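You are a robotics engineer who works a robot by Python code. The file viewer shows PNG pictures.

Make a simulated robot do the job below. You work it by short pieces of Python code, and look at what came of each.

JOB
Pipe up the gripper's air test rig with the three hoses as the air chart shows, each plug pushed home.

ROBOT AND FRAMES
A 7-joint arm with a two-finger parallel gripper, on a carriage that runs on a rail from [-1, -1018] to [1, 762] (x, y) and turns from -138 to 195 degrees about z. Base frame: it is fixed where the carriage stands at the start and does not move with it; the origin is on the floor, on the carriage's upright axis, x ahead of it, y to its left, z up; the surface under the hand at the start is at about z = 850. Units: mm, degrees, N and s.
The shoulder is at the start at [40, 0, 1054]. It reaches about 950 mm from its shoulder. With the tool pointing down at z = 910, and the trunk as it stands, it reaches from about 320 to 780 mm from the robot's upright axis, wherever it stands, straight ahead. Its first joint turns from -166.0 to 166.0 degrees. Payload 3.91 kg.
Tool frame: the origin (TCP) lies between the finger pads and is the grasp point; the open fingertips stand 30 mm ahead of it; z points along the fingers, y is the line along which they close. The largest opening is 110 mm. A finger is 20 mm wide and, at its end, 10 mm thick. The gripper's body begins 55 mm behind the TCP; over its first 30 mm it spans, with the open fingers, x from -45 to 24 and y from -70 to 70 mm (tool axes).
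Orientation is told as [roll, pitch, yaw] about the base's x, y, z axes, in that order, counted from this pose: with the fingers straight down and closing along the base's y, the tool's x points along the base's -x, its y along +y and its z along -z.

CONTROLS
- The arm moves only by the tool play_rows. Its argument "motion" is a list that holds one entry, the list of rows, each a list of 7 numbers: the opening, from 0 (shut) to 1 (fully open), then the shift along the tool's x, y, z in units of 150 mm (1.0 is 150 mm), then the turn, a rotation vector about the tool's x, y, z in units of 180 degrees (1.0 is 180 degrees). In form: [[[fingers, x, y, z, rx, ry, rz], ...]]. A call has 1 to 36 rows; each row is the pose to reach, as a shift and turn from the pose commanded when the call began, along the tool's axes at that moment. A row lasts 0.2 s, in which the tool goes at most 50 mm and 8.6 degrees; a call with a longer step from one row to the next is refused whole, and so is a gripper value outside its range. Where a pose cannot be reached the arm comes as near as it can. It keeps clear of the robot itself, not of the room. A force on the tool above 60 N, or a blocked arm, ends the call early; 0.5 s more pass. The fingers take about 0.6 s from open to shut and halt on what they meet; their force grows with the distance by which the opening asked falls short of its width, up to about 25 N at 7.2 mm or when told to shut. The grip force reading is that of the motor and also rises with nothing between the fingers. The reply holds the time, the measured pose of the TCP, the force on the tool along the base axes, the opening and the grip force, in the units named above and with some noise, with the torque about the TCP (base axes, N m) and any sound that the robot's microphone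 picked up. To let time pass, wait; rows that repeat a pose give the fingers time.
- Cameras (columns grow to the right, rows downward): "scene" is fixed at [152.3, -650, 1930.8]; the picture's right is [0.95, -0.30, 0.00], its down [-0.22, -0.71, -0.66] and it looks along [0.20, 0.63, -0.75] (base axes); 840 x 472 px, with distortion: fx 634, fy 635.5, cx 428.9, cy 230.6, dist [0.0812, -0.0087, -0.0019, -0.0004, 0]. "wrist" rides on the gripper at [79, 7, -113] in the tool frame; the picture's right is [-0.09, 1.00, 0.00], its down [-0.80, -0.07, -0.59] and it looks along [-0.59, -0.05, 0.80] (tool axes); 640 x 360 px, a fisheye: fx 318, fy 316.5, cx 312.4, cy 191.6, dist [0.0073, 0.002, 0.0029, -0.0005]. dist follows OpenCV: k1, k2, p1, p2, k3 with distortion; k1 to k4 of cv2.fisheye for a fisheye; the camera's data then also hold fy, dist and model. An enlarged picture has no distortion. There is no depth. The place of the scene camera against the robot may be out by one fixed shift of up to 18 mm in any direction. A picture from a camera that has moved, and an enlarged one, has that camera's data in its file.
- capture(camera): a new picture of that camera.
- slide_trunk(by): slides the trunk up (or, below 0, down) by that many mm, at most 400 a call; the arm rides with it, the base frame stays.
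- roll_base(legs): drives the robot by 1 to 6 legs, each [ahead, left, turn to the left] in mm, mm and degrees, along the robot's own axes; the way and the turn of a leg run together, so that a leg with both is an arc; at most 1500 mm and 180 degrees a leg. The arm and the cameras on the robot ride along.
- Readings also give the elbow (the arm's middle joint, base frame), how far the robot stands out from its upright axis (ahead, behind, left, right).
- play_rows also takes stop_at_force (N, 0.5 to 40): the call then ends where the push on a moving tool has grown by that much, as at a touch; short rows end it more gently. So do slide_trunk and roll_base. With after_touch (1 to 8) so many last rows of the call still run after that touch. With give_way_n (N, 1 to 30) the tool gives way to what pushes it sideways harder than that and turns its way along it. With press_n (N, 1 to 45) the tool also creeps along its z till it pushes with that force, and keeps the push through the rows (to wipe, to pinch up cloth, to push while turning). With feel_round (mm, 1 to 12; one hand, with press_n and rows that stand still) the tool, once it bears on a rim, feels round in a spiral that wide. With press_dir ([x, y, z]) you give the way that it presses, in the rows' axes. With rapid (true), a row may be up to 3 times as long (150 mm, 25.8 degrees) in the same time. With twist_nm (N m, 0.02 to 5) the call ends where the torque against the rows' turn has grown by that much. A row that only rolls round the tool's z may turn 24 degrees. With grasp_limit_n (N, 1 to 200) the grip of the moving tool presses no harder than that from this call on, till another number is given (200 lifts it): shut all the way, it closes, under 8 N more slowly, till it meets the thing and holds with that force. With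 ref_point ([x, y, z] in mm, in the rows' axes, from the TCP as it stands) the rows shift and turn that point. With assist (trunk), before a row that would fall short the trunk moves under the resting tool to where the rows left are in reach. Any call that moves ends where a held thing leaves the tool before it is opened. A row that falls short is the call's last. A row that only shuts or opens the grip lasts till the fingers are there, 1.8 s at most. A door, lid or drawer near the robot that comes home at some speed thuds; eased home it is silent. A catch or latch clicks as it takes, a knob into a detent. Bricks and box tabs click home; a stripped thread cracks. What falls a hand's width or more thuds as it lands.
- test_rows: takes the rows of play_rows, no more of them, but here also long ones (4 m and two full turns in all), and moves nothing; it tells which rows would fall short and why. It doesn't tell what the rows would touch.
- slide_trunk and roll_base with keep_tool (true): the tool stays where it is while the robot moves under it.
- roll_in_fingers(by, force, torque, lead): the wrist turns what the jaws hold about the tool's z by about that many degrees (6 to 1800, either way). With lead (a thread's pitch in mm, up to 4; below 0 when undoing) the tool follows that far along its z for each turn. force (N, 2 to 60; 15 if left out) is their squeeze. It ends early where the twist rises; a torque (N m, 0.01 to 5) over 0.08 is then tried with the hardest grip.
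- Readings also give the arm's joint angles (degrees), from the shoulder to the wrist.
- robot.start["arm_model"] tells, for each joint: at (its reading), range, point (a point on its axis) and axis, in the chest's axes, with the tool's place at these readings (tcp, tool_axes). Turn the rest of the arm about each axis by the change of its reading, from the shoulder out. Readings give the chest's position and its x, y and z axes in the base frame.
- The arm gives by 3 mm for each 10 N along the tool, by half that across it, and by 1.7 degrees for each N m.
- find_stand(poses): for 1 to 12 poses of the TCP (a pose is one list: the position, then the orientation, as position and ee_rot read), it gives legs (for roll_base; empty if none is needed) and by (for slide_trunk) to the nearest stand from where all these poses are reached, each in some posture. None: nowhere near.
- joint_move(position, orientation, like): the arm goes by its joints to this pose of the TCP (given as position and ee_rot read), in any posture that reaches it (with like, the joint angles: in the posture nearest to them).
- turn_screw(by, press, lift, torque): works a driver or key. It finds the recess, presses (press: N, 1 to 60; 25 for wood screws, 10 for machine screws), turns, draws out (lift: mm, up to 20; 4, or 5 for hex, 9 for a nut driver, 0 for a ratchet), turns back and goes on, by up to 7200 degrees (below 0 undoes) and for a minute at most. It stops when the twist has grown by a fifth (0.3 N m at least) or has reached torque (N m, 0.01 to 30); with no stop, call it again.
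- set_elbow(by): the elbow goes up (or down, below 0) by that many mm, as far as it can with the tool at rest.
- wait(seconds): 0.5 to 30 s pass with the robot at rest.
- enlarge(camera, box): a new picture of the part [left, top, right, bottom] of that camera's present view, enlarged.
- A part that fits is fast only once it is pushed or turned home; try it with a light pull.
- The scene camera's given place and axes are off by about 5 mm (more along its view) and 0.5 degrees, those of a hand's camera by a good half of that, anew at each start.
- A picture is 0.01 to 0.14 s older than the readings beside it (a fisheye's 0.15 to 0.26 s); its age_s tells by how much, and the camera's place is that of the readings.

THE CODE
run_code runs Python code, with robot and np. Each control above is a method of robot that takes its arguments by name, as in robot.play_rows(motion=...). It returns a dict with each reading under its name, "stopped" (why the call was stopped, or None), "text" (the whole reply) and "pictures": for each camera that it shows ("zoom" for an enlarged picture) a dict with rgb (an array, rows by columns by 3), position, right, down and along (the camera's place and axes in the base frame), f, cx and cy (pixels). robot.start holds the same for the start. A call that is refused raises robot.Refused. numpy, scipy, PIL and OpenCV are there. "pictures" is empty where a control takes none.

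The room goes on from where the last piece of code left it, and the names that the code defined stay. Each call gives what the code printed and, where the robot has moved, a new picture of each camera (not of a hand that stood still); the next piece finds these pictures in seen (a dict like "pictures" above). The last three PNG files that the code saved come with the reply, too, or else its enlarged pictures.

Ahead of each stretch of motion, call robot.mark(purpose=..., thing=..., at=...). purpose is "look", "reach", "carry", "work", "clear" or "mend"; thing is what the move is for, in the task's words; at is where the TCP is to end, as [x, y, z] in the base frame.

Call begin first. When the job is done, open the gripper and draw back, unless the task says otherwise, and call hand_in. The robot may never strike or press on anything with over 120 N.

Request:
begin()

```text
The code runs in /workdir/runs/start0.
t: 0.0
position: [346.3, 186.5, 1217.6]
ee_rot: [0.0, 0.0, 0.0]
wrist_force: [0.0, 0.5, -0.2]
torque: [0.02, 0.0, 0.03]
finger_gap: 110.2
grasp_force: 0.1
joint angles: [-24.4, -6.2, 6.3, 104.2, 0.7, 82.0, 30.6]
elbow: [35.4, 1.6, 1437.3]
trunk travel left (down, up): [-499.0, 91.0]
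robot x, y, heading: [5.3, 0.6, 0.0]
stands out: [400.0, 209.0, 972.0, 1229.0]
chest position: [1.3, 0.8, 1054.7]
chest axes: [[1.0, 0.0, 0.0], [0.0, 1.0, 0.0], [0.0, 0.0, 1.0]]
at 0 s; pictures: scene, wrist
```

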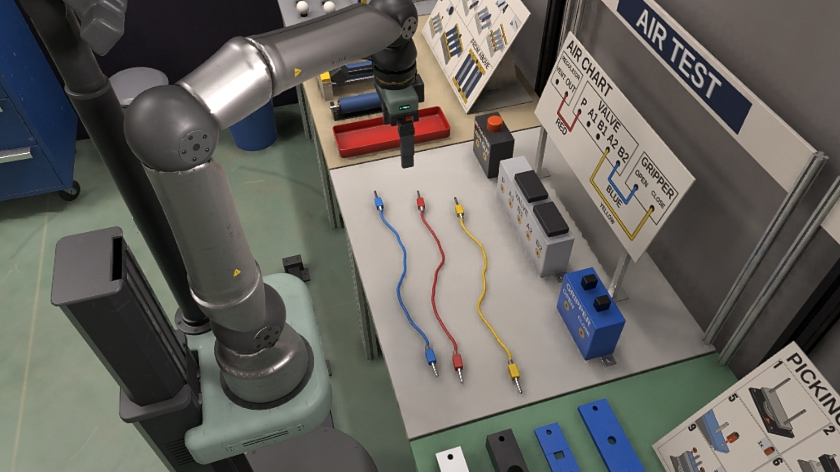

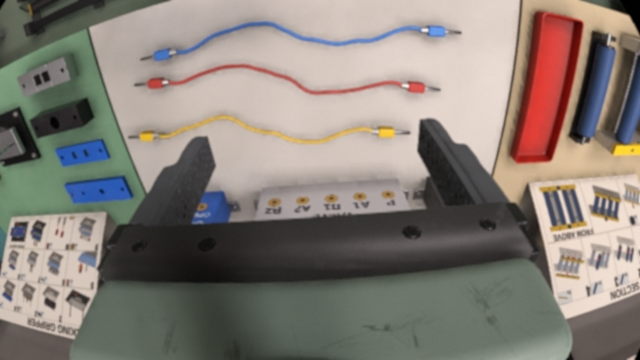

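```python
from PIL import Image
import cv2
print(robot.start.keys())
print(robot.start['arm_model'])
for k,p in robot.start['pictures'].items():
    print(k,{a:b for a,b in p.items() if a!='rgb'})
r=robot.enlarge(camera='scene',box=[520,20,720,270])
r=robot.enlarge(camera='scene',box=[460,100,600,290])
r=robot.enlarge(camera='scene',box=[530,250,650,380])
```

```text
dict_keys(['stopped', 'text', 't', 'position', 'ee_rot', 'wrist_force', 'torque', 'finger_gap', 'grasp_force', 'joint angles', 'elbow', 'trunk travel left (down, up)', 'robot x, y, heading', 'stands out', 'chest position', 'chest axes', 'pictures', 'arm_model'])
{'at': [-24.35, -6.17, 6.33, 104.17, 0.69, 81.96, 30.55], 'range': [[-164.0, 164.0], [-84.0, 118.0], [-147.0, 147.0], [2.0, 147.0], [-164.0, 164.0], [-115.0, 115.0], [-172.0, 172.0]], 'point': [[40.0, 0.0, -160.0], [40.0, 0.0, 0.0], [28.8, -5.0, 113.3], [35.1, 2.4, 381.8], [137.7, 63.4, 403.2], [346.4, 186.6, 368.9], [346.4, 186.7, 298.9]], 'axis': [[0.0, 0.0, -1.0], [-0.4124, 0.911, 0.0], [-0.0978, -0.0443, 0.9942], [-0.5097, 0.8603, -0.0118], [0.8527, 0.5033, -0.1398], [-0.5083, 0.8612, 0.0], [0.0, 0.0, -1.0]], 'slides': [False, False, False, False, False, False, False], 'tcp': [346.4, 186.7, 163.9], 'tool_axes': [[-1.0, 0.0, 0.0], [0.0, 1.0, 0.0], [0.0, 0.0, -1.0]]}
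scene {'position': array([ 152.3, -650. , 1930.8]), 'right': array([ 0.9544, -0.2984,  0.    ]), 'down': array([-0.2233, -0.7143, -0.6633]), 'along': array([ 0.1979,  0.6331, -0.7483]), 'f': 634.0, 'cx': 428.9, 'cy': 230.6, 'fy': 635.5, 'dist': array([ 0.0812, -0.0087, -0.0019, -0.0004,  0.    ]), 'model': 'radial', 'age_s': 0.091}
wrist {'position': array([ 266.3,  193.8, 1329.6]), 'right': array([9.010e-02, 9.959e-01, 6.000e-04]), 'down': array([ 0.8001, -0.0727,  0.5954]), 'along': array([ 0.5931, -0.0532, -0.8034]), 'f': 318.0, 'cx': 312.4, 'cy': 191.6, 'fy': 316.5, 'dist': array([ 0.0073,  0.002 ,  0.0029, -0.0005]), 'model': 'fisheye', 'age_s': 0.155}
at 0 s; pictures: 002_zoom.png, 003_zoom.png, 004_zoom.png
```

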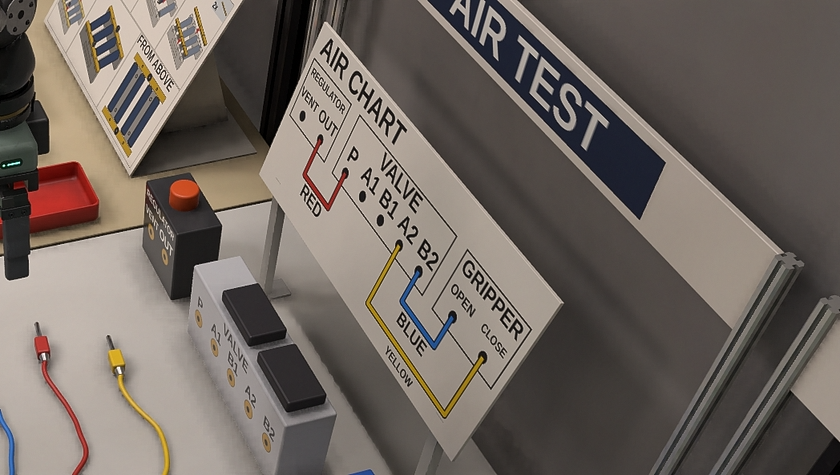

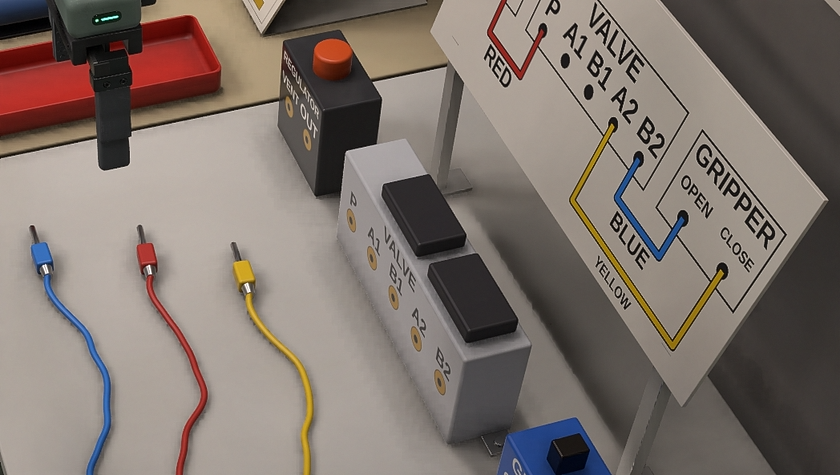

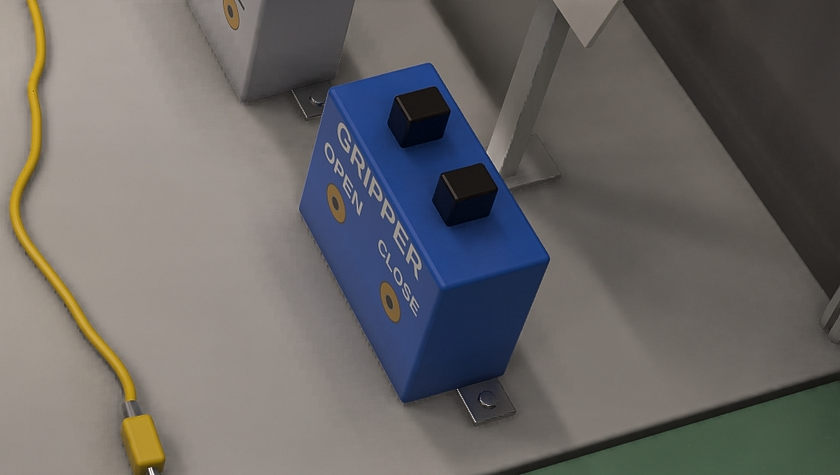

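```python
Z={}
def zoom(name,cam,box):
    r=robot.enlarge(camera=cam,box=box)
    p=r['pictures']['zoom']; Z[name]=p
    print(name,p['rgb'].shape,{a:b for a,b in p.items() if a!='rgb'})
    return p
zoom('s_far','scene',[360,180,480,240])
zoom('s_near','scene',[410,335,540,400])
zoom('w_ports','wrist',[180,160,440,240])
```

```text
s_far (475, 840, 3) {'position': array([ 152.3, -650. , 1930.8]), 'right': array([ 0.9544, -0.2984,  0.    ]), 'down': array([-0.2233, -0.7143, -0.6633]), 'along': array([ 0.1979,  0.6331, -0.7483]), 'f': 4441.3, 'cx': 482.1, 'cy': 380.9, 'age_s': 0.091}
s_near (475, 840, 3) {'position': array([ 152.3, -650. , 1930.8]), 'right': array([ 0.9544, -0.2984,  0.    ]), 'down': array([-0.2233, -0.7143, -0.6633]), 'along': array([ 0.1979,  0.6331, -0.7483]), 'f': 4110.5, 'cx': 122.4, 'cy': -645.2, 'age_s': 0.091}
w_ports (640, 640, 3) {'position': array([ 266.3,  193.8, 1329.6]), 'right': array([9.010e-02, 9.959e-01, 6.000e-04]), 'down': array([ 0.8001, -0.0727,  0.5954]), 'along': array([ 0.5931, -0.0532, -0.8034]), 'f': 733.9, 'cx': 326.4, 'cy': 298.8, 'age_s': 0.155}
at 0 s; pictures: 005_zoom.png, 006_zoom.png, 007_zoom.png
```

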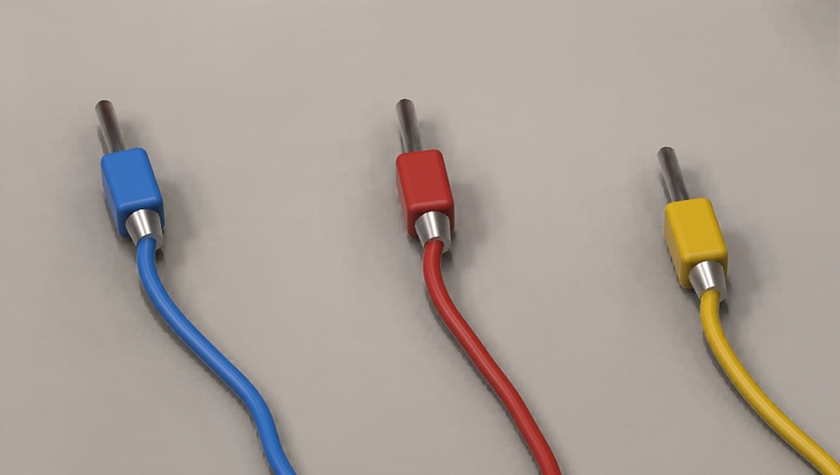

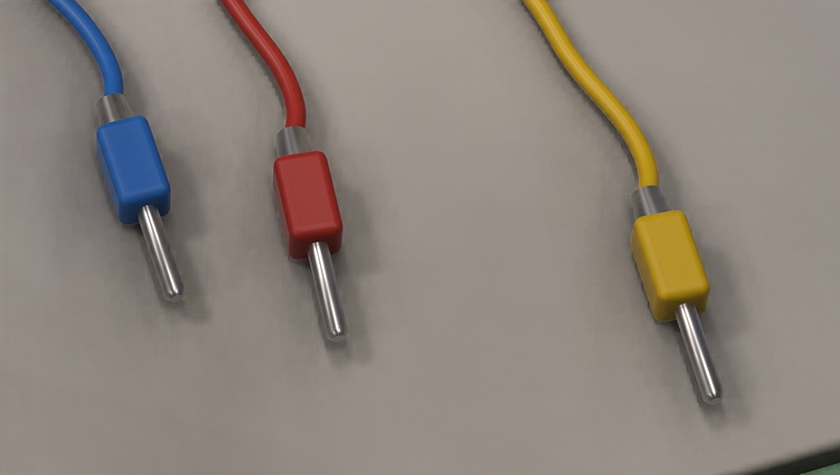

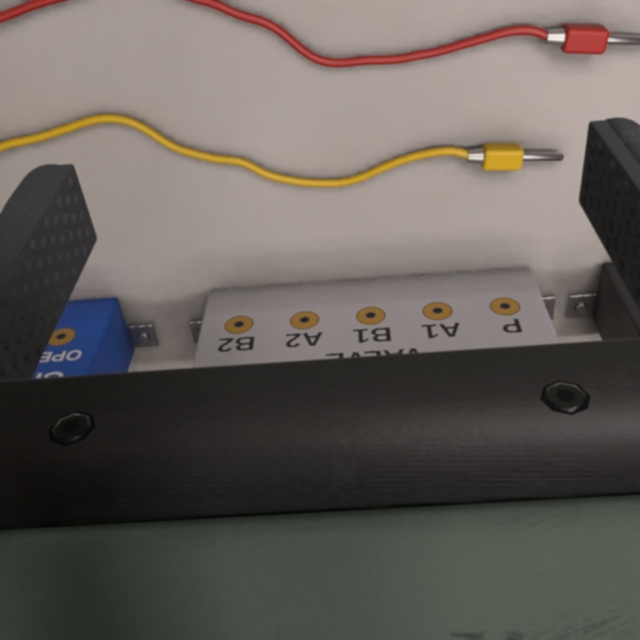

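```python
zoom('w_far','wrist',[360,15,480,150])
zoom('w_near','wrist',[110,35,220,150])
zoom('s_valve','scene',[485,165,565,275])
```

```text
w_far (640, 640, 3) {'position': array([ 266.3,  193.8, 1329.6]), 'right': array([9.010e-02, 9.959e-01, 6.000e-04]), 'down': array([ 0.8001, -0.0727,  0.5954]), 'along': array([ 0.5931, -0.0532, -0.8034]), 'f': 1137.8, 'cx': -140.2, 'cy': 791.3, 'age_s': 0.155}
w_near (640, 640, 3) {'position': array([ 266.3,  193.8, 1329.6]), 'right': array([9.010e-02, 9.959e-01, 6.000e-04]), 'down': array([ 0.8001, -0.0727,  0.5954]), 'along': array([ 0.5931, -0.0532, -0.8034]), 'f': 1244.6, 'cx': 1014.0, 'cy': 798.6, 'age_s': 0.155}
s_valve (475, 840, 3) {'position': array([ 152.3, -650. , 1930.8]), 'right': array([ 0.9544, -0.2984,  0.    ]), 'down': array([-0.2233, -0.7143, -0.6633]), 'along': array([ 0.1979,  0.6331, -0.7483]), 'f': 2746.5, 'cx': 4.8, 'cy': 282.6, 'age_s': 0.091}
at 0 s; pictures: 008_zoom.png, 009_zoom.png, 010_zoom.png
```

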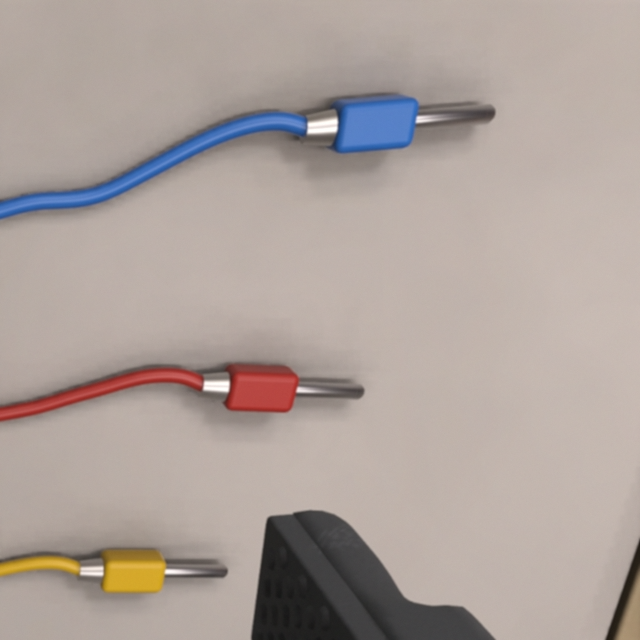

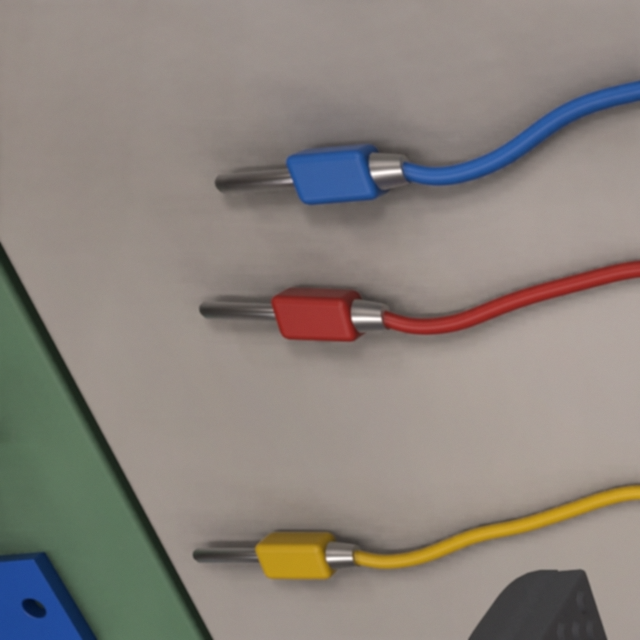

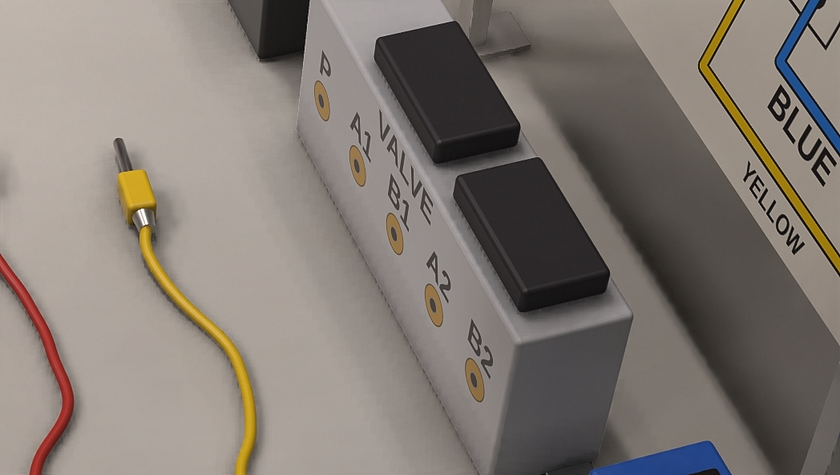

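```python
zoom('s_reg','scene',[460,108,530,182])
zoom('s_grip','scene',[545,265,635,365])
zoom('w_valve','wrist',[255,170,410,220])
```

```text
s_reg (475, 840, 3) {'position': array([ 152.3, -650. , 1930.8]), 'right': array([ 0.9544, -0.2984,  0.    ]), 'down': array([-0.2233, -0.7143, -0.6633]), 'along': array([ 0.1979,  0.6331, -0.7483]), 'f': 4095.5, 'cx': -5.9, 'cy': 786.5, 'age_s': 0.091}
s_grip (475, 840, 3) {'position': array([ 152.3, -650. , 1930.8]), 'right': array([ 0.9544, -0.2984,  0.    ]), 'down': array([-0.2233, -0.7143, -0.6633]), 'along': array([ 0.1979,  0.6331, -0.7483]), 'f': 3029.0, 'cx': -344.5, 'cy': -163.2, 'age_s': 0.091}
w_valve (640, 640, 3) {'position': array([ 266.3,  193.8, 1329.6]), 'right': array([9.010e-02, 9.959e-01, 6.000e-04]), 'down': array([ 0.8001, -0.0727,  0.5954]), 'along': array([ 0.5931, -0.0532, -0.8034]), 'f': 1279.0, 'cx': 233.6, 'cy': 305.6, 'age_s': 0.155}
at 0 s; pictures: 011_zoom.png, 012_zoom.png, 013_zoom.png
```

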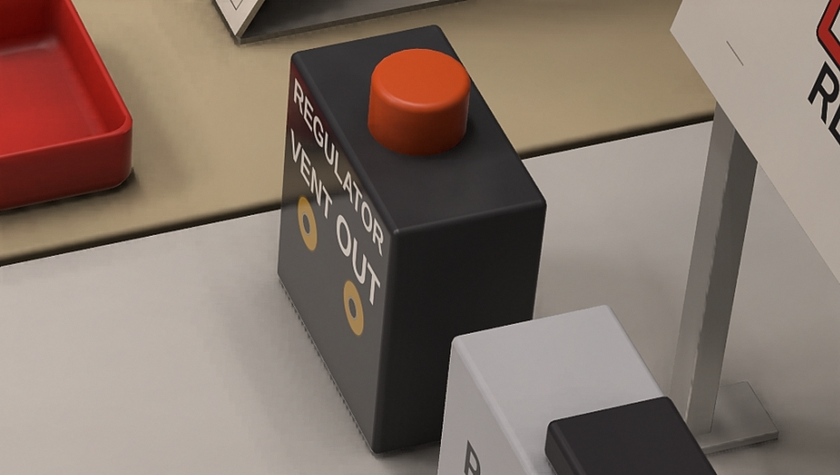

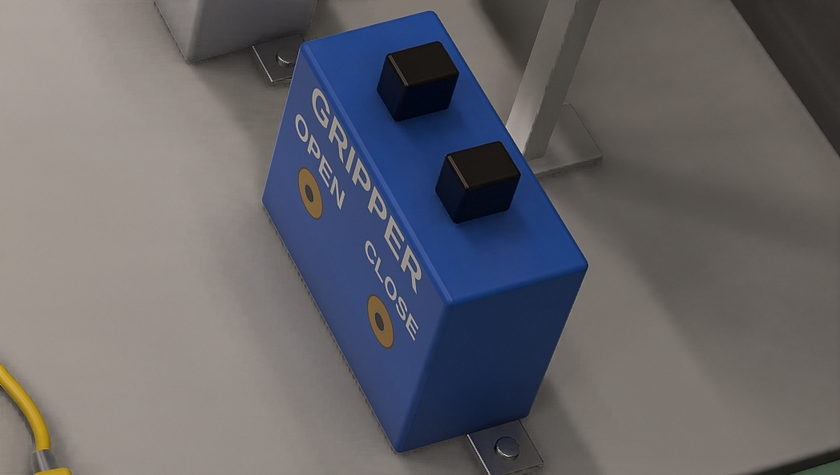

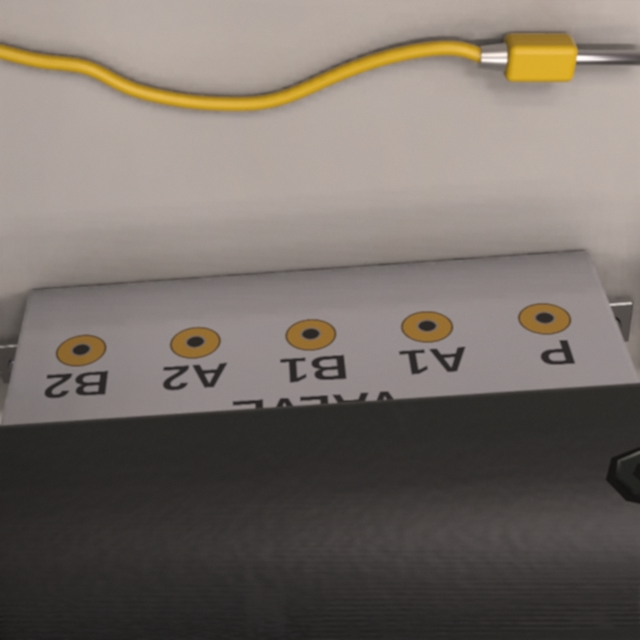

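```python
np.set_printoptions(precision=1,suppress=True,linewidth=160)
def ray(p,uv):
    u,v=uv
    if 'dist' in p:
        K=np.array([[p['f'],0,p['cx']],[0,p['fy'],p['cy']],[0,0,1.]])
        pt=np.array([[[u,v]]],float)
        if p['model']=='fisheye': x,y=cv2.fisheye.undistortPoints(pt,K,np.array(p['dist']))[0,0]
        else: x,y=cv2.undistortPoints(pt,K,np.array(p['dist']))[0,0]
    else:
        x=(u-p['cx'])/p['f']; y=(v-p['cy'])/p['f']
    d=x*np.array(p['right'])+y*np.array(p['down'])+np.array(p['along'])
    return np.array(p['position'],float),d/np.linalg.norm(d)
def onz(p,uv,z):
    o,d=ray(p,uv); return o+d*(z-o[2])/d[2]
def tri(*obs):
    A=np.zeros((3,3));b=np.zeros(3);rs=[ray(p,uv) for p,uv in obs]
    for o,d in rs:
        M=np.eye(3)-np.outer(d,d);A+=M;b+=M@o
    X=np.linalg.solve(A,b)
    return X,[round(float(np.linalg.norm(np.cross(X-o,d))),1) for o,d in rs]
def proj(p,X):
    X=np.atleast_2d(X)-p['position']
    c=np.stack([X@p['right'],X@p['down'],X@p['along']],1)
    if 'dist' in p:
        K=np.array([[p['f'],0,p['cx']],[0,p['fy'],p['cy']],[0,0,1.]])
        if p['model']=='fisheye': return cv2.fisheye.projectPoints(c[None],np.zeros(3),np.zeros(3),K,np.array(p['dist']))[0][0]
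        return cv2.projectPoints(c,np.zeros(3),np.zeros(3),K,np.array(p['dist']))[0][:,0]
    return np.stack([p['cx']+p['f']*c[:,0]/c[:,2],p['cy']+p['f']*c[:,1]/c[:,2]],1)
pairs={
'bF tip':(('s_far',(104,103)),('w_far',(493,112))),
'rF tip':(('s_far',(404,102)),('w_far',(362,391))),
'yF tip':(('s_far',(666,150)),('w_far',(226,570))),
'bF hose':(('s_far',(147,240)),('w_far',(306,126))),
'rF hose':(('s_far',(435,243)),('w_far',(203,382))),
'yF hose':(('s_far',(710,293)),('w_far',(80,567))),
'bN tip':(('s_near',(175,296)),('w_near',(217,183))),
'rN tip':(('s_near',(337,336)),('w_near',(202,310))),
'yN tip':(('s_near',(712,399)),('w_near',(195,554))),
'bN hose':(('s_near',(112,97)),('w_near',(404,172))),
'rN hose':(('s_near',(293,129)),('w_near',(384,319))),
'yN hose':(('s_near',(648,189)),('w_near',(355,556))),
'P':(('s_valve',(321.5,101)),('w_valve',(544,317.5))),
'A1':(('s_valve',(357,166)),('w_valve',(427,326))),
'B1':(('s_valve',(394,234)),('w_valve',(311,333.5))),
'A2':(('s_valve',(433,305.5)),('w_valve',(195.5,341.5))),
'B2':(('s_valve',(474,380)),('w_valve',(81,349.5))),
'OPEN':(('s_grip',(310,193)),('w_ports',(61,336))),
}
for k,(a,b) in pairs.items():
    print(k,*tri((Z[a[0]],a[1]),(Z[b[0]],b[1])),onz(Z[a[0]],a[1],858),onz(Z[b[0]],b[1],858))
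```

```text
bF tip [341.5 413.4 861.7] [8.3, 8.3] [350.6 417.3 858. ] [333.7 415.4 858. ]
rF tip [442.1 391.5 849.3] [8.7, 8.7] [448.6 387.2 858. ] [429.9 385.7 858. ]
yF tip [522.5 345.8 843.8] [8.8, 8.8] [526.6 338.7 858. ] [505.7 338.2 858. ]
bF hose [339.9 348.5 859.9] [8.1, 8.1] [348.5 350.5 858. ] [332.1 349.4 858. ]
rF hose [432.2 324.1 850.4] [8.9, 8.9] [439.3 320.7 858. ] [420.4 320.5 858. ]
yF hose [513.8 276.9 846.3] [9.0, 9.0] [519.  272.1 858. ] [498.2 272.6 858. ]
bN tip [334.9 -92.1 851.9] [7.8, 7.8] [341.8 -95.  858. ] [326.3 -87.4 858. ]
rN tip [ 375.9 -118.4  851. ] [7.8, 7.8] [ 382.4 -121.1  858. ] [ 366.4 -112.7  858. ]
yN tip [ 471.6 -169.6  849.4] [8.3, 8.3] [ 477.7 -171.6  858. ] [ 459.2 -161.8  858. ]
bN hose [336.9 -24.4 854.5] [7.7, 7.7] [344.1 -26.  858. ] [328.8 -21.9 858. ]
rN hose [385.  -51.1 853.2] [8.2, 8.2] [392.4 -52.7 858. ] [375.5 -47.8 858. ]
yN hose [ 478.8 -102.   850.9] [9.1, 9.1] [ 486.  -103.2  858. ] [466.  -96.6 858. ]
P [623.9 302.7 883.7] [8.1, 8.1] [643.8 333.7 858. ] [634.3 304.8 858. ]
A1 [622.9 250.8 885.2] [8.1, 8.1] [643.6 281.3 858. ] [634.3 251.  858. ]
B1 [621.9 199.4 886.2] [8.3, 8.3] [643.3 228.9 858. ] [633.9 197.1 858. ]
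A2 [621.1 147.9 887.1] [8.3, 8.3] [643.  176.3 858. ] [633.7 142.9 858. ]
B2 [620.5  96.6 888. ] [8.4, 8.4] [643.  123.9 858. ] [633.6  88.7 858. ]
OPEN [619.2 -43.9 889.4] [8.8, 8.8] [642.9 -20.8 858. ] [632.8 -60.5 858. ]
at 0 s; pictures: none, as the robot has not moved
```

```python
def zoom(name,cam,box):
    r=robot.enlarge(camera=cam,box=[int(round(b)) for b in box])
    p=r['pictures']['zoom']; p['cam']=cam; Z[name]=p
    return p
for k in Z: Z[k]['cam']='scene' if k[0]=='s' else 'wrist'
zoom('s_hand0','scene',[360,80,450,175])
zoom('w_fl','wrist',[140,120,240,230])
zoom('w_fr','wrist',[405,105,515,215])
```

```text
at 0 s; pictures: 014_zoom.png, 015_zoom.png, 016_zoom.png
```

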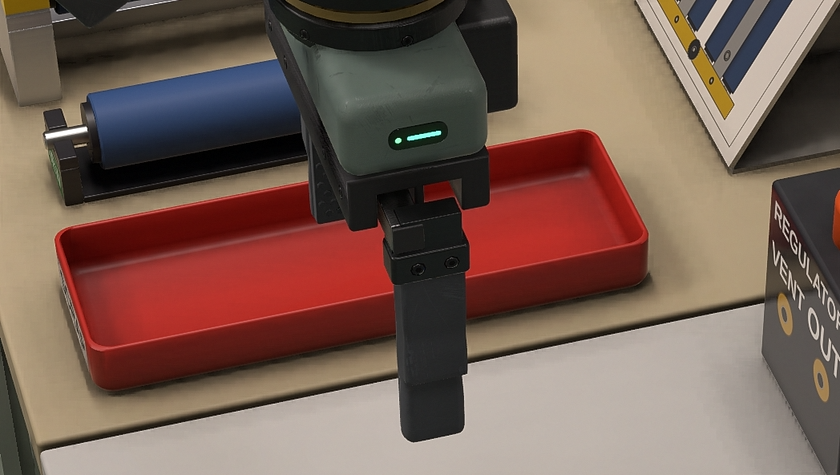

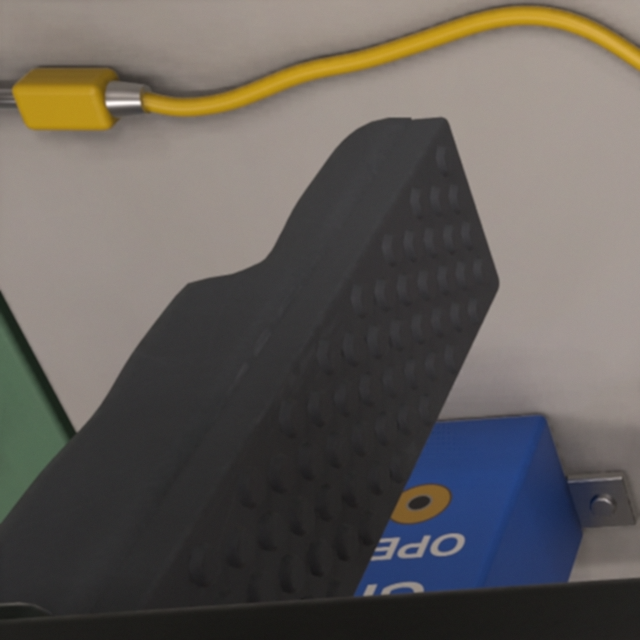

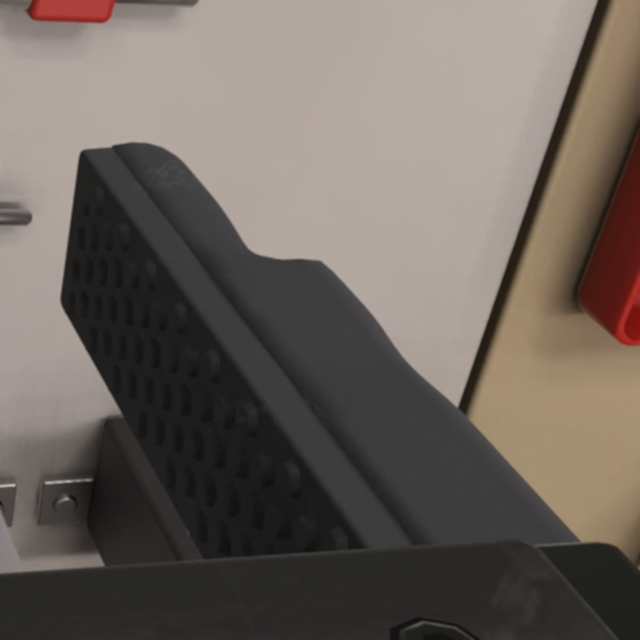

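```python
from scipy.spatial.transform import Rotation as Rot
R0=np.diag([-1.,1,-1])
def Rtool(rpy): return Rot.from_euler('xyz',rpy,degrees=True).as_matrix()@R0
def rpy_of(R): return Rot.from_matrix(R@R0).as_euler('xyz',degrees=True)
p0=np.array(robot.start['position']);Rs=Rtool(robot.start['ee_rot'])
for n,s in (('w_fl',-1),('w_fr',1)):
    pts=np.array([[10,s*55,30],[-10,s*55,30],[10,s*65,30],[10,s*55,0],[-10,s*55,0]])
    print(n,proj(Z[n],p0+pts@Rs.T).round(0).tolist(), Z[n]['f'])
pts=np.array([[10,-55,30],[-10,-55,30],[10,-65,30],[-10,-65,30],[10,55,30]])
print(proj(Z['s_hand0'],p0+pts@Rs.T),Z['s_hand0']['f'])
w=robot.start['pictures']['wrist']
print(Rs.T@(w['position']-p0))
np.set_printoptions(precision=4)
print(Rs.T@np.stack([w['right'],w['down'],w['along']],1))
np.set_printoptions(precision=1)
for i in range(4):
    r=robot.capture(camera='wrist'); print(r.keys(), r.get('position'), r['pictures']['wrist']['position'],r['pictures']['wrist']['along'].tolist())
print(r['text'])
```

```text
w_fl [[436.0, 171.0], [493.0, 342.0], [335.0, 179.0], [333.0, 344.0], [408.0, 529.0]] 1639.0
w_fr [[71.0, 196.0], [51.0, 352.0], [163.0, 188.0], [162.0, 334.0], [131.0, 506.0]] 1394.9
[[370.7 441. ]
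 [427.3 429. ]
 [378.6 460.3]
 [435.5 448.2]
 [290.1 242.4]] 3201.5
[  80.     7.3 -112. ]
[[-0.0901 -0.8001 -0.5931]
 [ 0.9959 -0.0727 -0.0532]
 [-0.0006 -0.5954  0.8034]]
dict_keys(['stopped', 'text', 'taken', 'pictures']) None [ 266.3  193.8 1329.6] [0.5931, -0.0532, -0.8034]
dict_keys(['stopped', 'text', 'taken', 'pictures']) None [ 266.3  193.8 1329.6] [0.5931, -0.0532, -0.8034]
dict_keys(['stopped', 'text', 'taken', 'pictures']) None [ 266.3  193.8 1329.6] [0.5931, -0.0532, -0.8034]
dict_keys(['stopped', 'text', 'taken', 'pictures']) None [ 266.3  193.8 1329.6] [0.5931, -0.0532, -0.8034]
taken
at 0 s; pictures: none, as the robot has not moved
```

```python
from scipy.optimize import least_squares
CAL={'scene':np.zeros(6),'wrist':np.zeros(6)}
def fix(p,cal=None):
    c=(cal or CAL)[p['cam']]
    M=np.stack([p['right'],p['down'],p['along']],1)
    q=dict(p); q['position']=p['position']+M@c[:3]
    M2=M@Rot.from_rotvec(np.radians(c[3:])).as_matrix()
    q['right'],q['down'],q['along']=M2.T
    return q
OBS=[]  # (point, pic, uv, sigma_mm)
for k,(a,b) in pairs.items():
    s=0.3 if k in('P','A1','B1','A2','B2','OPEN') else 1.0
    OBS+= [(k,a[0],a[1],s),(k,b[0],b[1],s)]
KNOWN=[] # (X, pic, uv, sigma)
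for n,t,uv in (('w_fl',(10,-55,30),(445,116)),('w_fl',(-10,-55,30),(499,284)),('w_fr',(10,55,30),(80,150)),('w_fr',(-10,55,30),(61,302)),('s_hand0',(10,-65,30),(407,444)),('s_hand0',(-10,-65,30),(465,432))):
    KNOWN.append((p0+Rs@np.array(t),n,uv,0.8))
def rayres(q,uv,X):
    o,d=ray(q,uv); e=X-o; e=e-d*(e@d)
    a=np.cross(d,q['down']);a/=np.linalg.norm(a);b=np.cross(d,a)
    return np.array([e@a,e@b])
PTS={}
def BA(extra=None,verbose=True):
    names=sorted({o[0] for o in OBS if sum(1 for p in OBS if p[0]==o[0])>1})
    x0=[CAL['scene'],CAL['wrist']]+[tri(*[(fix(Z[o[1]]),o[2]) for o in OBS if o[0]==n])[0] for n in names]
    x0=np.concatenate(x0)
    pics={o[1] for o in OBS}|{o[1] for o in KNOWN}
    def f(x):
        cal={'scene':x[:6],'wrist':x[6:12]}
        P={n:x[12+3*i:15+3*i] for i,n in enumerate(names)}
        Q={n:fix(Z[n],cal) for n in pics}
        r=[x[:3]/11,x[3:6]/0.4,x[6:9]/2.5,x[9:12]/0.25]
        for n,pic,uv,s in OBS:
            if n in P: r.append(rayres(Q[pic],uv,P[n])/s)
        for X,pic,uv,s in KNOWN: r.append(rayres(Q[pic],uv,X)/s)
        if extra: r.append(extra(P))
        return np.concatenate(r)
    s=least_squares(f,x0,loss='soft_l1')
    CAL['scene']=s.x[:6];CAL['wrist']=s.x[6:12]
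    sd=np.sqrt(np.diag(np.linalg.inv(s.jac.T@s.jac)))
    for i,n in enumerate(names): PTS[n]=s.x[12+3*i:15+3*i]
    if verbose:
        print('cost',s.cost,'scene',CAL['scene'].round(2).tolist(),'wrist',CAL['wrist'].round(2).tolist(),sd[:12].round(2).tolist())
        for i,n in enumerate(names):
            print(n,PTS[n],sd[12+3*i:15+3*i],[round(float(np.linalg.norm(rayres(fix(Z[o[1]]),o[2],PTS[n]))),1) for o in OBS if o[0]==n])
def extra(P):
    h=np.array([P[n][2] for n in P if n.endswith('tip') or n.endswith('hose')])
    g=np.array([P[n][2] for n in P if n in('P','A1','B1','A2','B2')])
    return np.concatenate([(h-h.mean())/0.7,[(h.mean()-858)/5],(g-g.mean())/0.1])
BA(extra)
def onx(p,uv,x):
    o,d=ray(p,uv); return o+d*(x-o[0])/d[0]
xf=PTS['B2'][0]
for n,pic,uv in (('valve top near','s_valve',(517,343)),('valve bottom far','s_valve',(297,134)),('grip top near','s_grip',(447,304)),('grip top far','s_grip',(302,44)),('grip bot near','s_grip',(397,452)),('grip bot far','s_grip',(262,204)),('CLOSE','s_grip',(380,321.5)),('OUT','s_reg',(353,308)),('VENT','s_reg',(307,223)),('reg top','s_reg',(394,231)),('reg bot','s_reg',(375,452)),('reg bot far','s_reg',(278,274))):
    print(n,onx(fix(Z[pic]),uv,xf),onz(fix(Z[pic]),uv,850))
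```

```text
cost 5.8074790243526575 scene [-6.99, 5.6, 11.37, 0.06, -0.16, -0.01] wrist [-0.53, 5.08, -0.04, -0.14, -0.11, -0.08] [4.23, 2.91, 8.38, 0.16, 0.22, 0.22, 0.78, 0.85, 1.09, 0.23, 0.21, 0.18]
A1 [611.  244.6 897.8] [2.7 1.6 3. ] [0.1, 0.1]
A2 [610.7 144.6 897.7] [2.7 1.5 3. ] [0.1, 0.1]
B1 [610.8 194.7 897.7] [2.7 1.5 3. ] [0.1, 0.0]
B2 [610.7  94.6 897.7] [2.6 1.5 3. ] [0.0, 0.0]
OPEN [610.5 -43.5 897.8] [2.7 2.1 3.1] [0.2, 0.2]
P [611.  294.4 897.8] [2.8 1.9 3. ] [0.1, 0.1]
bF hose [337.5 348.6 857. ] [1.7 2.2 3.3] [0.2, 0.2]
bF tip [339.3 415.  856.9] [1.8 2.7 3.3] [0.1, 0.0]
bN hose [333.9 -25.5 857.2] [1.8 1.9 3.3] [0.7, 0.7]
bN tip [331.7 -92.8 856.9] [1.8 2.3 3.3] [0.3, 0.3]
rF hose [427.1 319.4 856.9] [2.  2.1 3.3] [0.3, 0.3]
rF tip [436.4 385.1 856.9] [2.1 2.5 3.3] [0.0, 0.0]
rN hose [381.5 -51.8 857.2] [1.8 2.1 3.3] [0.5, 0.5]
rN tip [ 372.1 -118.5  856.8] [1.9 2.5 3.3] [0.5, 0.5]
yF hose [505.9 271.1 856.9] [2.4 1.9 3.3] [0.4, 0.4]
yF tip [513.4 337.3 856.9] [2.5 2.3 3.3] [0.4, 0.4]
yN hose [ 473.6 -101.6  857.1] [2.3 2.4 3.3] [0.6, 0.5]
yN tip [ 466.3 -168.5  856.8] [2.3 2.8 3.3] [0.4, 0.3]
valve top near [610.7  64.9 958.6] [663.2 145.2 850. ]
valve bottom far [610.7 318.8 849.8] [610.6 318.6 850. ]
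grip top near [ 610.7 -139.4  957.3] [662.5 -83.  850. ]
grip top far [610.7 -13.2 959.7] [663.8  59.1 850. ]
grip bot near [ 610.7 -140.5  851.4] [ 611.3 -139.9  850. ]
grip bot far [610.7 -14.  849.5] [610.5 -14.3 850. ]
CLOSE [ 610.7 -107.3  897.2] [632.2 -82.4 850. ]
OUT [610.7 407.7 899.4] [633.2 458.7 850. ]
VENT [610.7 457.3 900.1] [633.5 511.5 850. ]
reg top [610.7 377.5 961.5] [664.8 496.6 850. ]
reg bot [610.7 376.2 854.5] [612.6 380.5 850. ]
reg bot far [610.7 482.7 853.3] [612.1 486.2 850. ]
at 0 s; pictures: none, as the robot has not moved
```

```python
from scipy.interpolate import BSpline
TILT=25.
ST={'p':p0.copy(),'R':Rs.copy(),'g':1.0,'last':robot.start}
def pose(pos,yaw,tilt=TILT,roll=0.): return np.array([*pos,roll,-tilt,yaw],float)
def cur(): return np.concatenate([ST['p'],rpy_of(ST['R'])])
def curve(ctrl,v=190.,w=38.,ramp=0.6):
    C=np.array([cur()]+list(ctrl)); n=len(C); k=min(2,n-1)
    t=np.concatenate([[0]*k,np.linspace(0,1,n-k+1),[1]*k])
    S=BSpline(t,C,k)(np.linspace(0,1,801))
    Rr=Rot.from_euler('xyz',S[:,3:],degrees=True)
    da=np.degrees((Rr[1:]*Rr[:-1].inv()).magnitude()); dp=np.linalg.norm(np.diff(S[:,:3],axis=0),axis=1)
    c=np.concatenate([[0],np.cumsum(((dp/v)**4+(da/w)**4)**.25+1e-9)])
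    T=c[-1]+ramp if c[-1]>ramp else 2*np.sqrt(c[-1]*ramp)
    N=max(2,int(np.ceil(T/0.2))); T=N*0.2; rp=min(ramp,T/2)
    tt=np.linspace(0,T,N*50+1); vel=np.sin(np.pi/2*np.clip(np.minimum(tt,T-tt)/rp,0,1))**2
    s=np.concatenate([[0],np.cumsum((vel[1:]+vel[:-1])/2)]); s=s/s[-1]*c[-1]
    return np.stack([np.interp(s[50::50],c,S[:,j]) for j in range(6)],1)
def rows_of(P,G):
    out=[]
    for q,g in zip(P,G):
        d=ST['R'].T@(q[:3]-ST['p'])/150
        rv=Rot.from_matrix(ST['R'].T@Rtool(q[3:])).as_rotvec()/np.pi
        out.append([float(np.clip(g,0,1)),*map(float,d),*map(float,rv)])
    return out
def show(r): print({k:r.get(k) for k in('t','stopped','position','ee_rot','wrist_force','torque','finger_gap','grasp_force','joint angles')})
def play(P,G=None,full=False,**kw):
    P=np.atleast_2d(P)
    if G is None: G=[ST['g']]*len(P)
    for i in range(0,len(P),36):
        r=robot.play_rows(motion=[rows_of(P[i:i+36],G[i:i+36])],**kw); ST['last']=r
        ST['g']=G[i:i+36][-1]
        if r['stopped'] or 'press_n' in kw or 'give_way_n' in kw:
            ST['p']=np.array(r['position']);ST['R']=Rtool(r['ee_rot']); print(r['text']); return r
        q=P[i:i+36][-1]; ST['p']=q[:3].copy();ST['R']=Rtool(q[3:])
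    print(r['text']) if full else show(r)
    return r
def gramp(N,gap,a=0.,b=1.):
    s=np.clip((np.arange(1,N+1)/N-a)/(b-a),0,1); return list(ST['g']+(gap/110-ST['g'])*s)
def test(P):
    P=np.atleast_2d(P)
    print(robot.test_rows(motion=[rows_of(P,[ST['g']]*len(P))])['text'])
def hd(yaw): return np.array([np.cos(np.radians(yaw)),np.sin(np.radians(yaw)),0])
GP=np.array([0,0,25.])   # plug body centre in the tool frame
def tcp_for(center,yaw,gp=GP): return pose(np.array(center)-Rtool([0,-TILT,yaw])@gp,yaw)
PL={}
for n in('yF','yN','rF','rN','bF','bN'):
    d=PTS[n+' tip']-PTS[n+' hose']; yaw=np.degrees(np.arctan2(d[1],d[0])); c=PTS[n+' hose']+hd(yaw)*26; PL[n]=(c,yaw); print(n,c,round(yaw,1),round(np.linalg.norm(d),1))
PORT={'A2':PTS['A2'],'B2':PTS['B2'],'P':PTS['P'],'OPEN':PTS['OPEN'],'CLOSE':np.array([610.5,-107.8,897.8]),'OUT':np.array([611.3,409.4,897.8])}
seq=[]
for a,b in(('yF','A2'),('yN','CLOSE'),('rN','P'),('rF','OUT'),('bF','B2'),('bN','OPEN')):
    seq+=[tcp_for(*PL[a]),tcp_for(PORT[b]-[14,0,0],0)]
print(np.array(seq))
test(seq[:6]);test(seq[6:])
```

```text
yF [508.8 297.  856.9] 83.6 66.6
yN [ 470.8 -127.5  857.1] -96.2 67.2
rF [430.7 345.1 856.9] 82.0 66.4
rN [377.9 -77.6 857.2] -98.0 67.4
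bF [338.2 374.6 857. ] 88.5 66.4
bN [333.1 -51.5 857.2] -91.9 67.3
[[ 507.7  286.5  879.5    0.   -25.    83.6]
 [ 586.1  144.6  920.4    0.   -25.     0. ]
 [ 471.9 -117.   879.7    0.   -25.   -96.2]
 [ 585.9 -107.8  920.5    0.   -25.     0. ]
 [ 379.3  -67.1  879.8    0.   -25.   -98. ]
 [ 586.5  294.4  920.4    0.   -25.     0. ]
 [ 429.3  334.6  879.6    0.   -25.    82. ]
 [ 586.7  409.4  920.5    0.   -25.     0. ]
 [ 337.9  364.   879.6    0.   -25.    88.5]
 [ 586.1   94.6  920.4    0.   -25.     0. ]
 [ 333.4  -40.9  879.8    0.   -25.   -91.9]
 [ 585.9  -43.5  920.5    0.   -25.     0. ]]
every row is in reach
every row is in reach
at 0 s; pictures: scene, wrist
```

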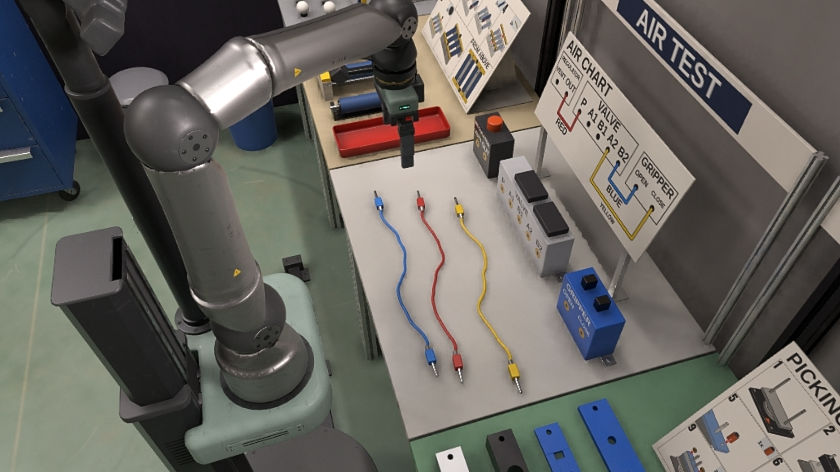

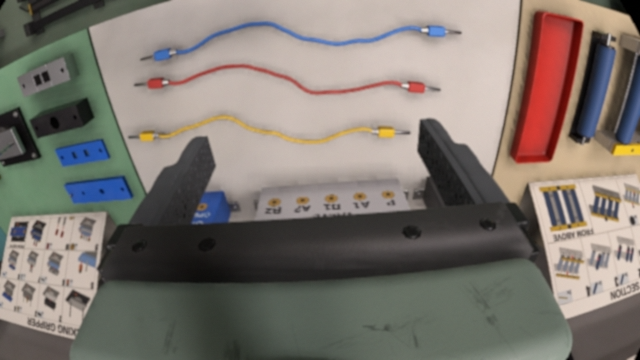

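```python
def back(q,d):
    q=q.copy(); q[:3]-=Rtool(q[3:])[:,2]*d; return q
def off(q,dx=0,dy=0,dz=0):
    q=q.copy(); q[:3]+=[dx,dy,dz]; return q
g=tcp_for(*PL['yF'])
robot.mark(purpose='reach',thing='yellow hose plug',at=g[:3].round().tolist())
mid=back(g,130); mid[5]=74; mid[4]=-23
P=curve([mid,back(g,50)])
r=play(P,gramp(len(P),38,0.1,0.8),full=True)
POSE={}
def wz(name,X,half=40):
    w=robot.capture(camera='wrist')['pictures']['wrist']; w['cam']='wrist'
    u,v=proj(fix(w),X)[0]
    p=zoom(name,'wrist',[max(0,u-half),max(0,v-half),min(640,u+half),min(360,v+half)])
    POSE[name]=(np.array(ST['last']['position']),Rtool(ST['last']['ee_rot']),ST['last']['finger_gap'])
    return p
def sz(name,X,half=40):
    w=dict(robot.start['pictures']['scene']); w['cam']='scene'
    u,v=proj(fix(w),X)[0]
    return zoom(name,'scene',[u-half*1.77,v-half,u+half*1.77,v+half])
p=wz('h1',PL['yF'][0]+hd(83.6)*5,60); Image.fromarray(p['rgb']).save('h1.png')
p=wz('h1r',PL['rF'][0]+hd(83.6)*5,45); Image.fromarray(p['rgb']).save('h1r.png')
p=wz('h1v',(PTS['P']+PTS['A1'])/2,80); Image.fromarray(p['rgb']).save('h1v.png')
```

```text
t: 3.5
position: [506.1, 266.3, 924.6]
ee_rot: [0.2, -24.8, 83.3]
wrist_force: [0.3, 0.7, 0.5]
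torque: [-0.02, -0.01, 0.02]
finger_gap: 37.9
grasp_force: 0.0
joint angles: [-6.0, 32.5, 19.8, 108.5, 22.6, 30.5, -80.1]
elbow: [269.7, 38.1, 1355.3]
joints allow a turn about the tool's z of: [280.0, -160.0]
trunk travel left (down, up): [-499.0, 91.0]
robot x, y, heading: [5.3, 0.6, 0.0]
stands out: [561.0, 209.0, 972.0, 1229.0]
chest position: [1.3, 0.9, 1054.7]
chest axes: [[1.0, 0.0, 0.0], [0.0, 1.0, -0.0001], [0.0, 0.0001, 1.0]]
at 4 s; pictures: scene, wrist, h1.png, h1r.png, h1v.png
```

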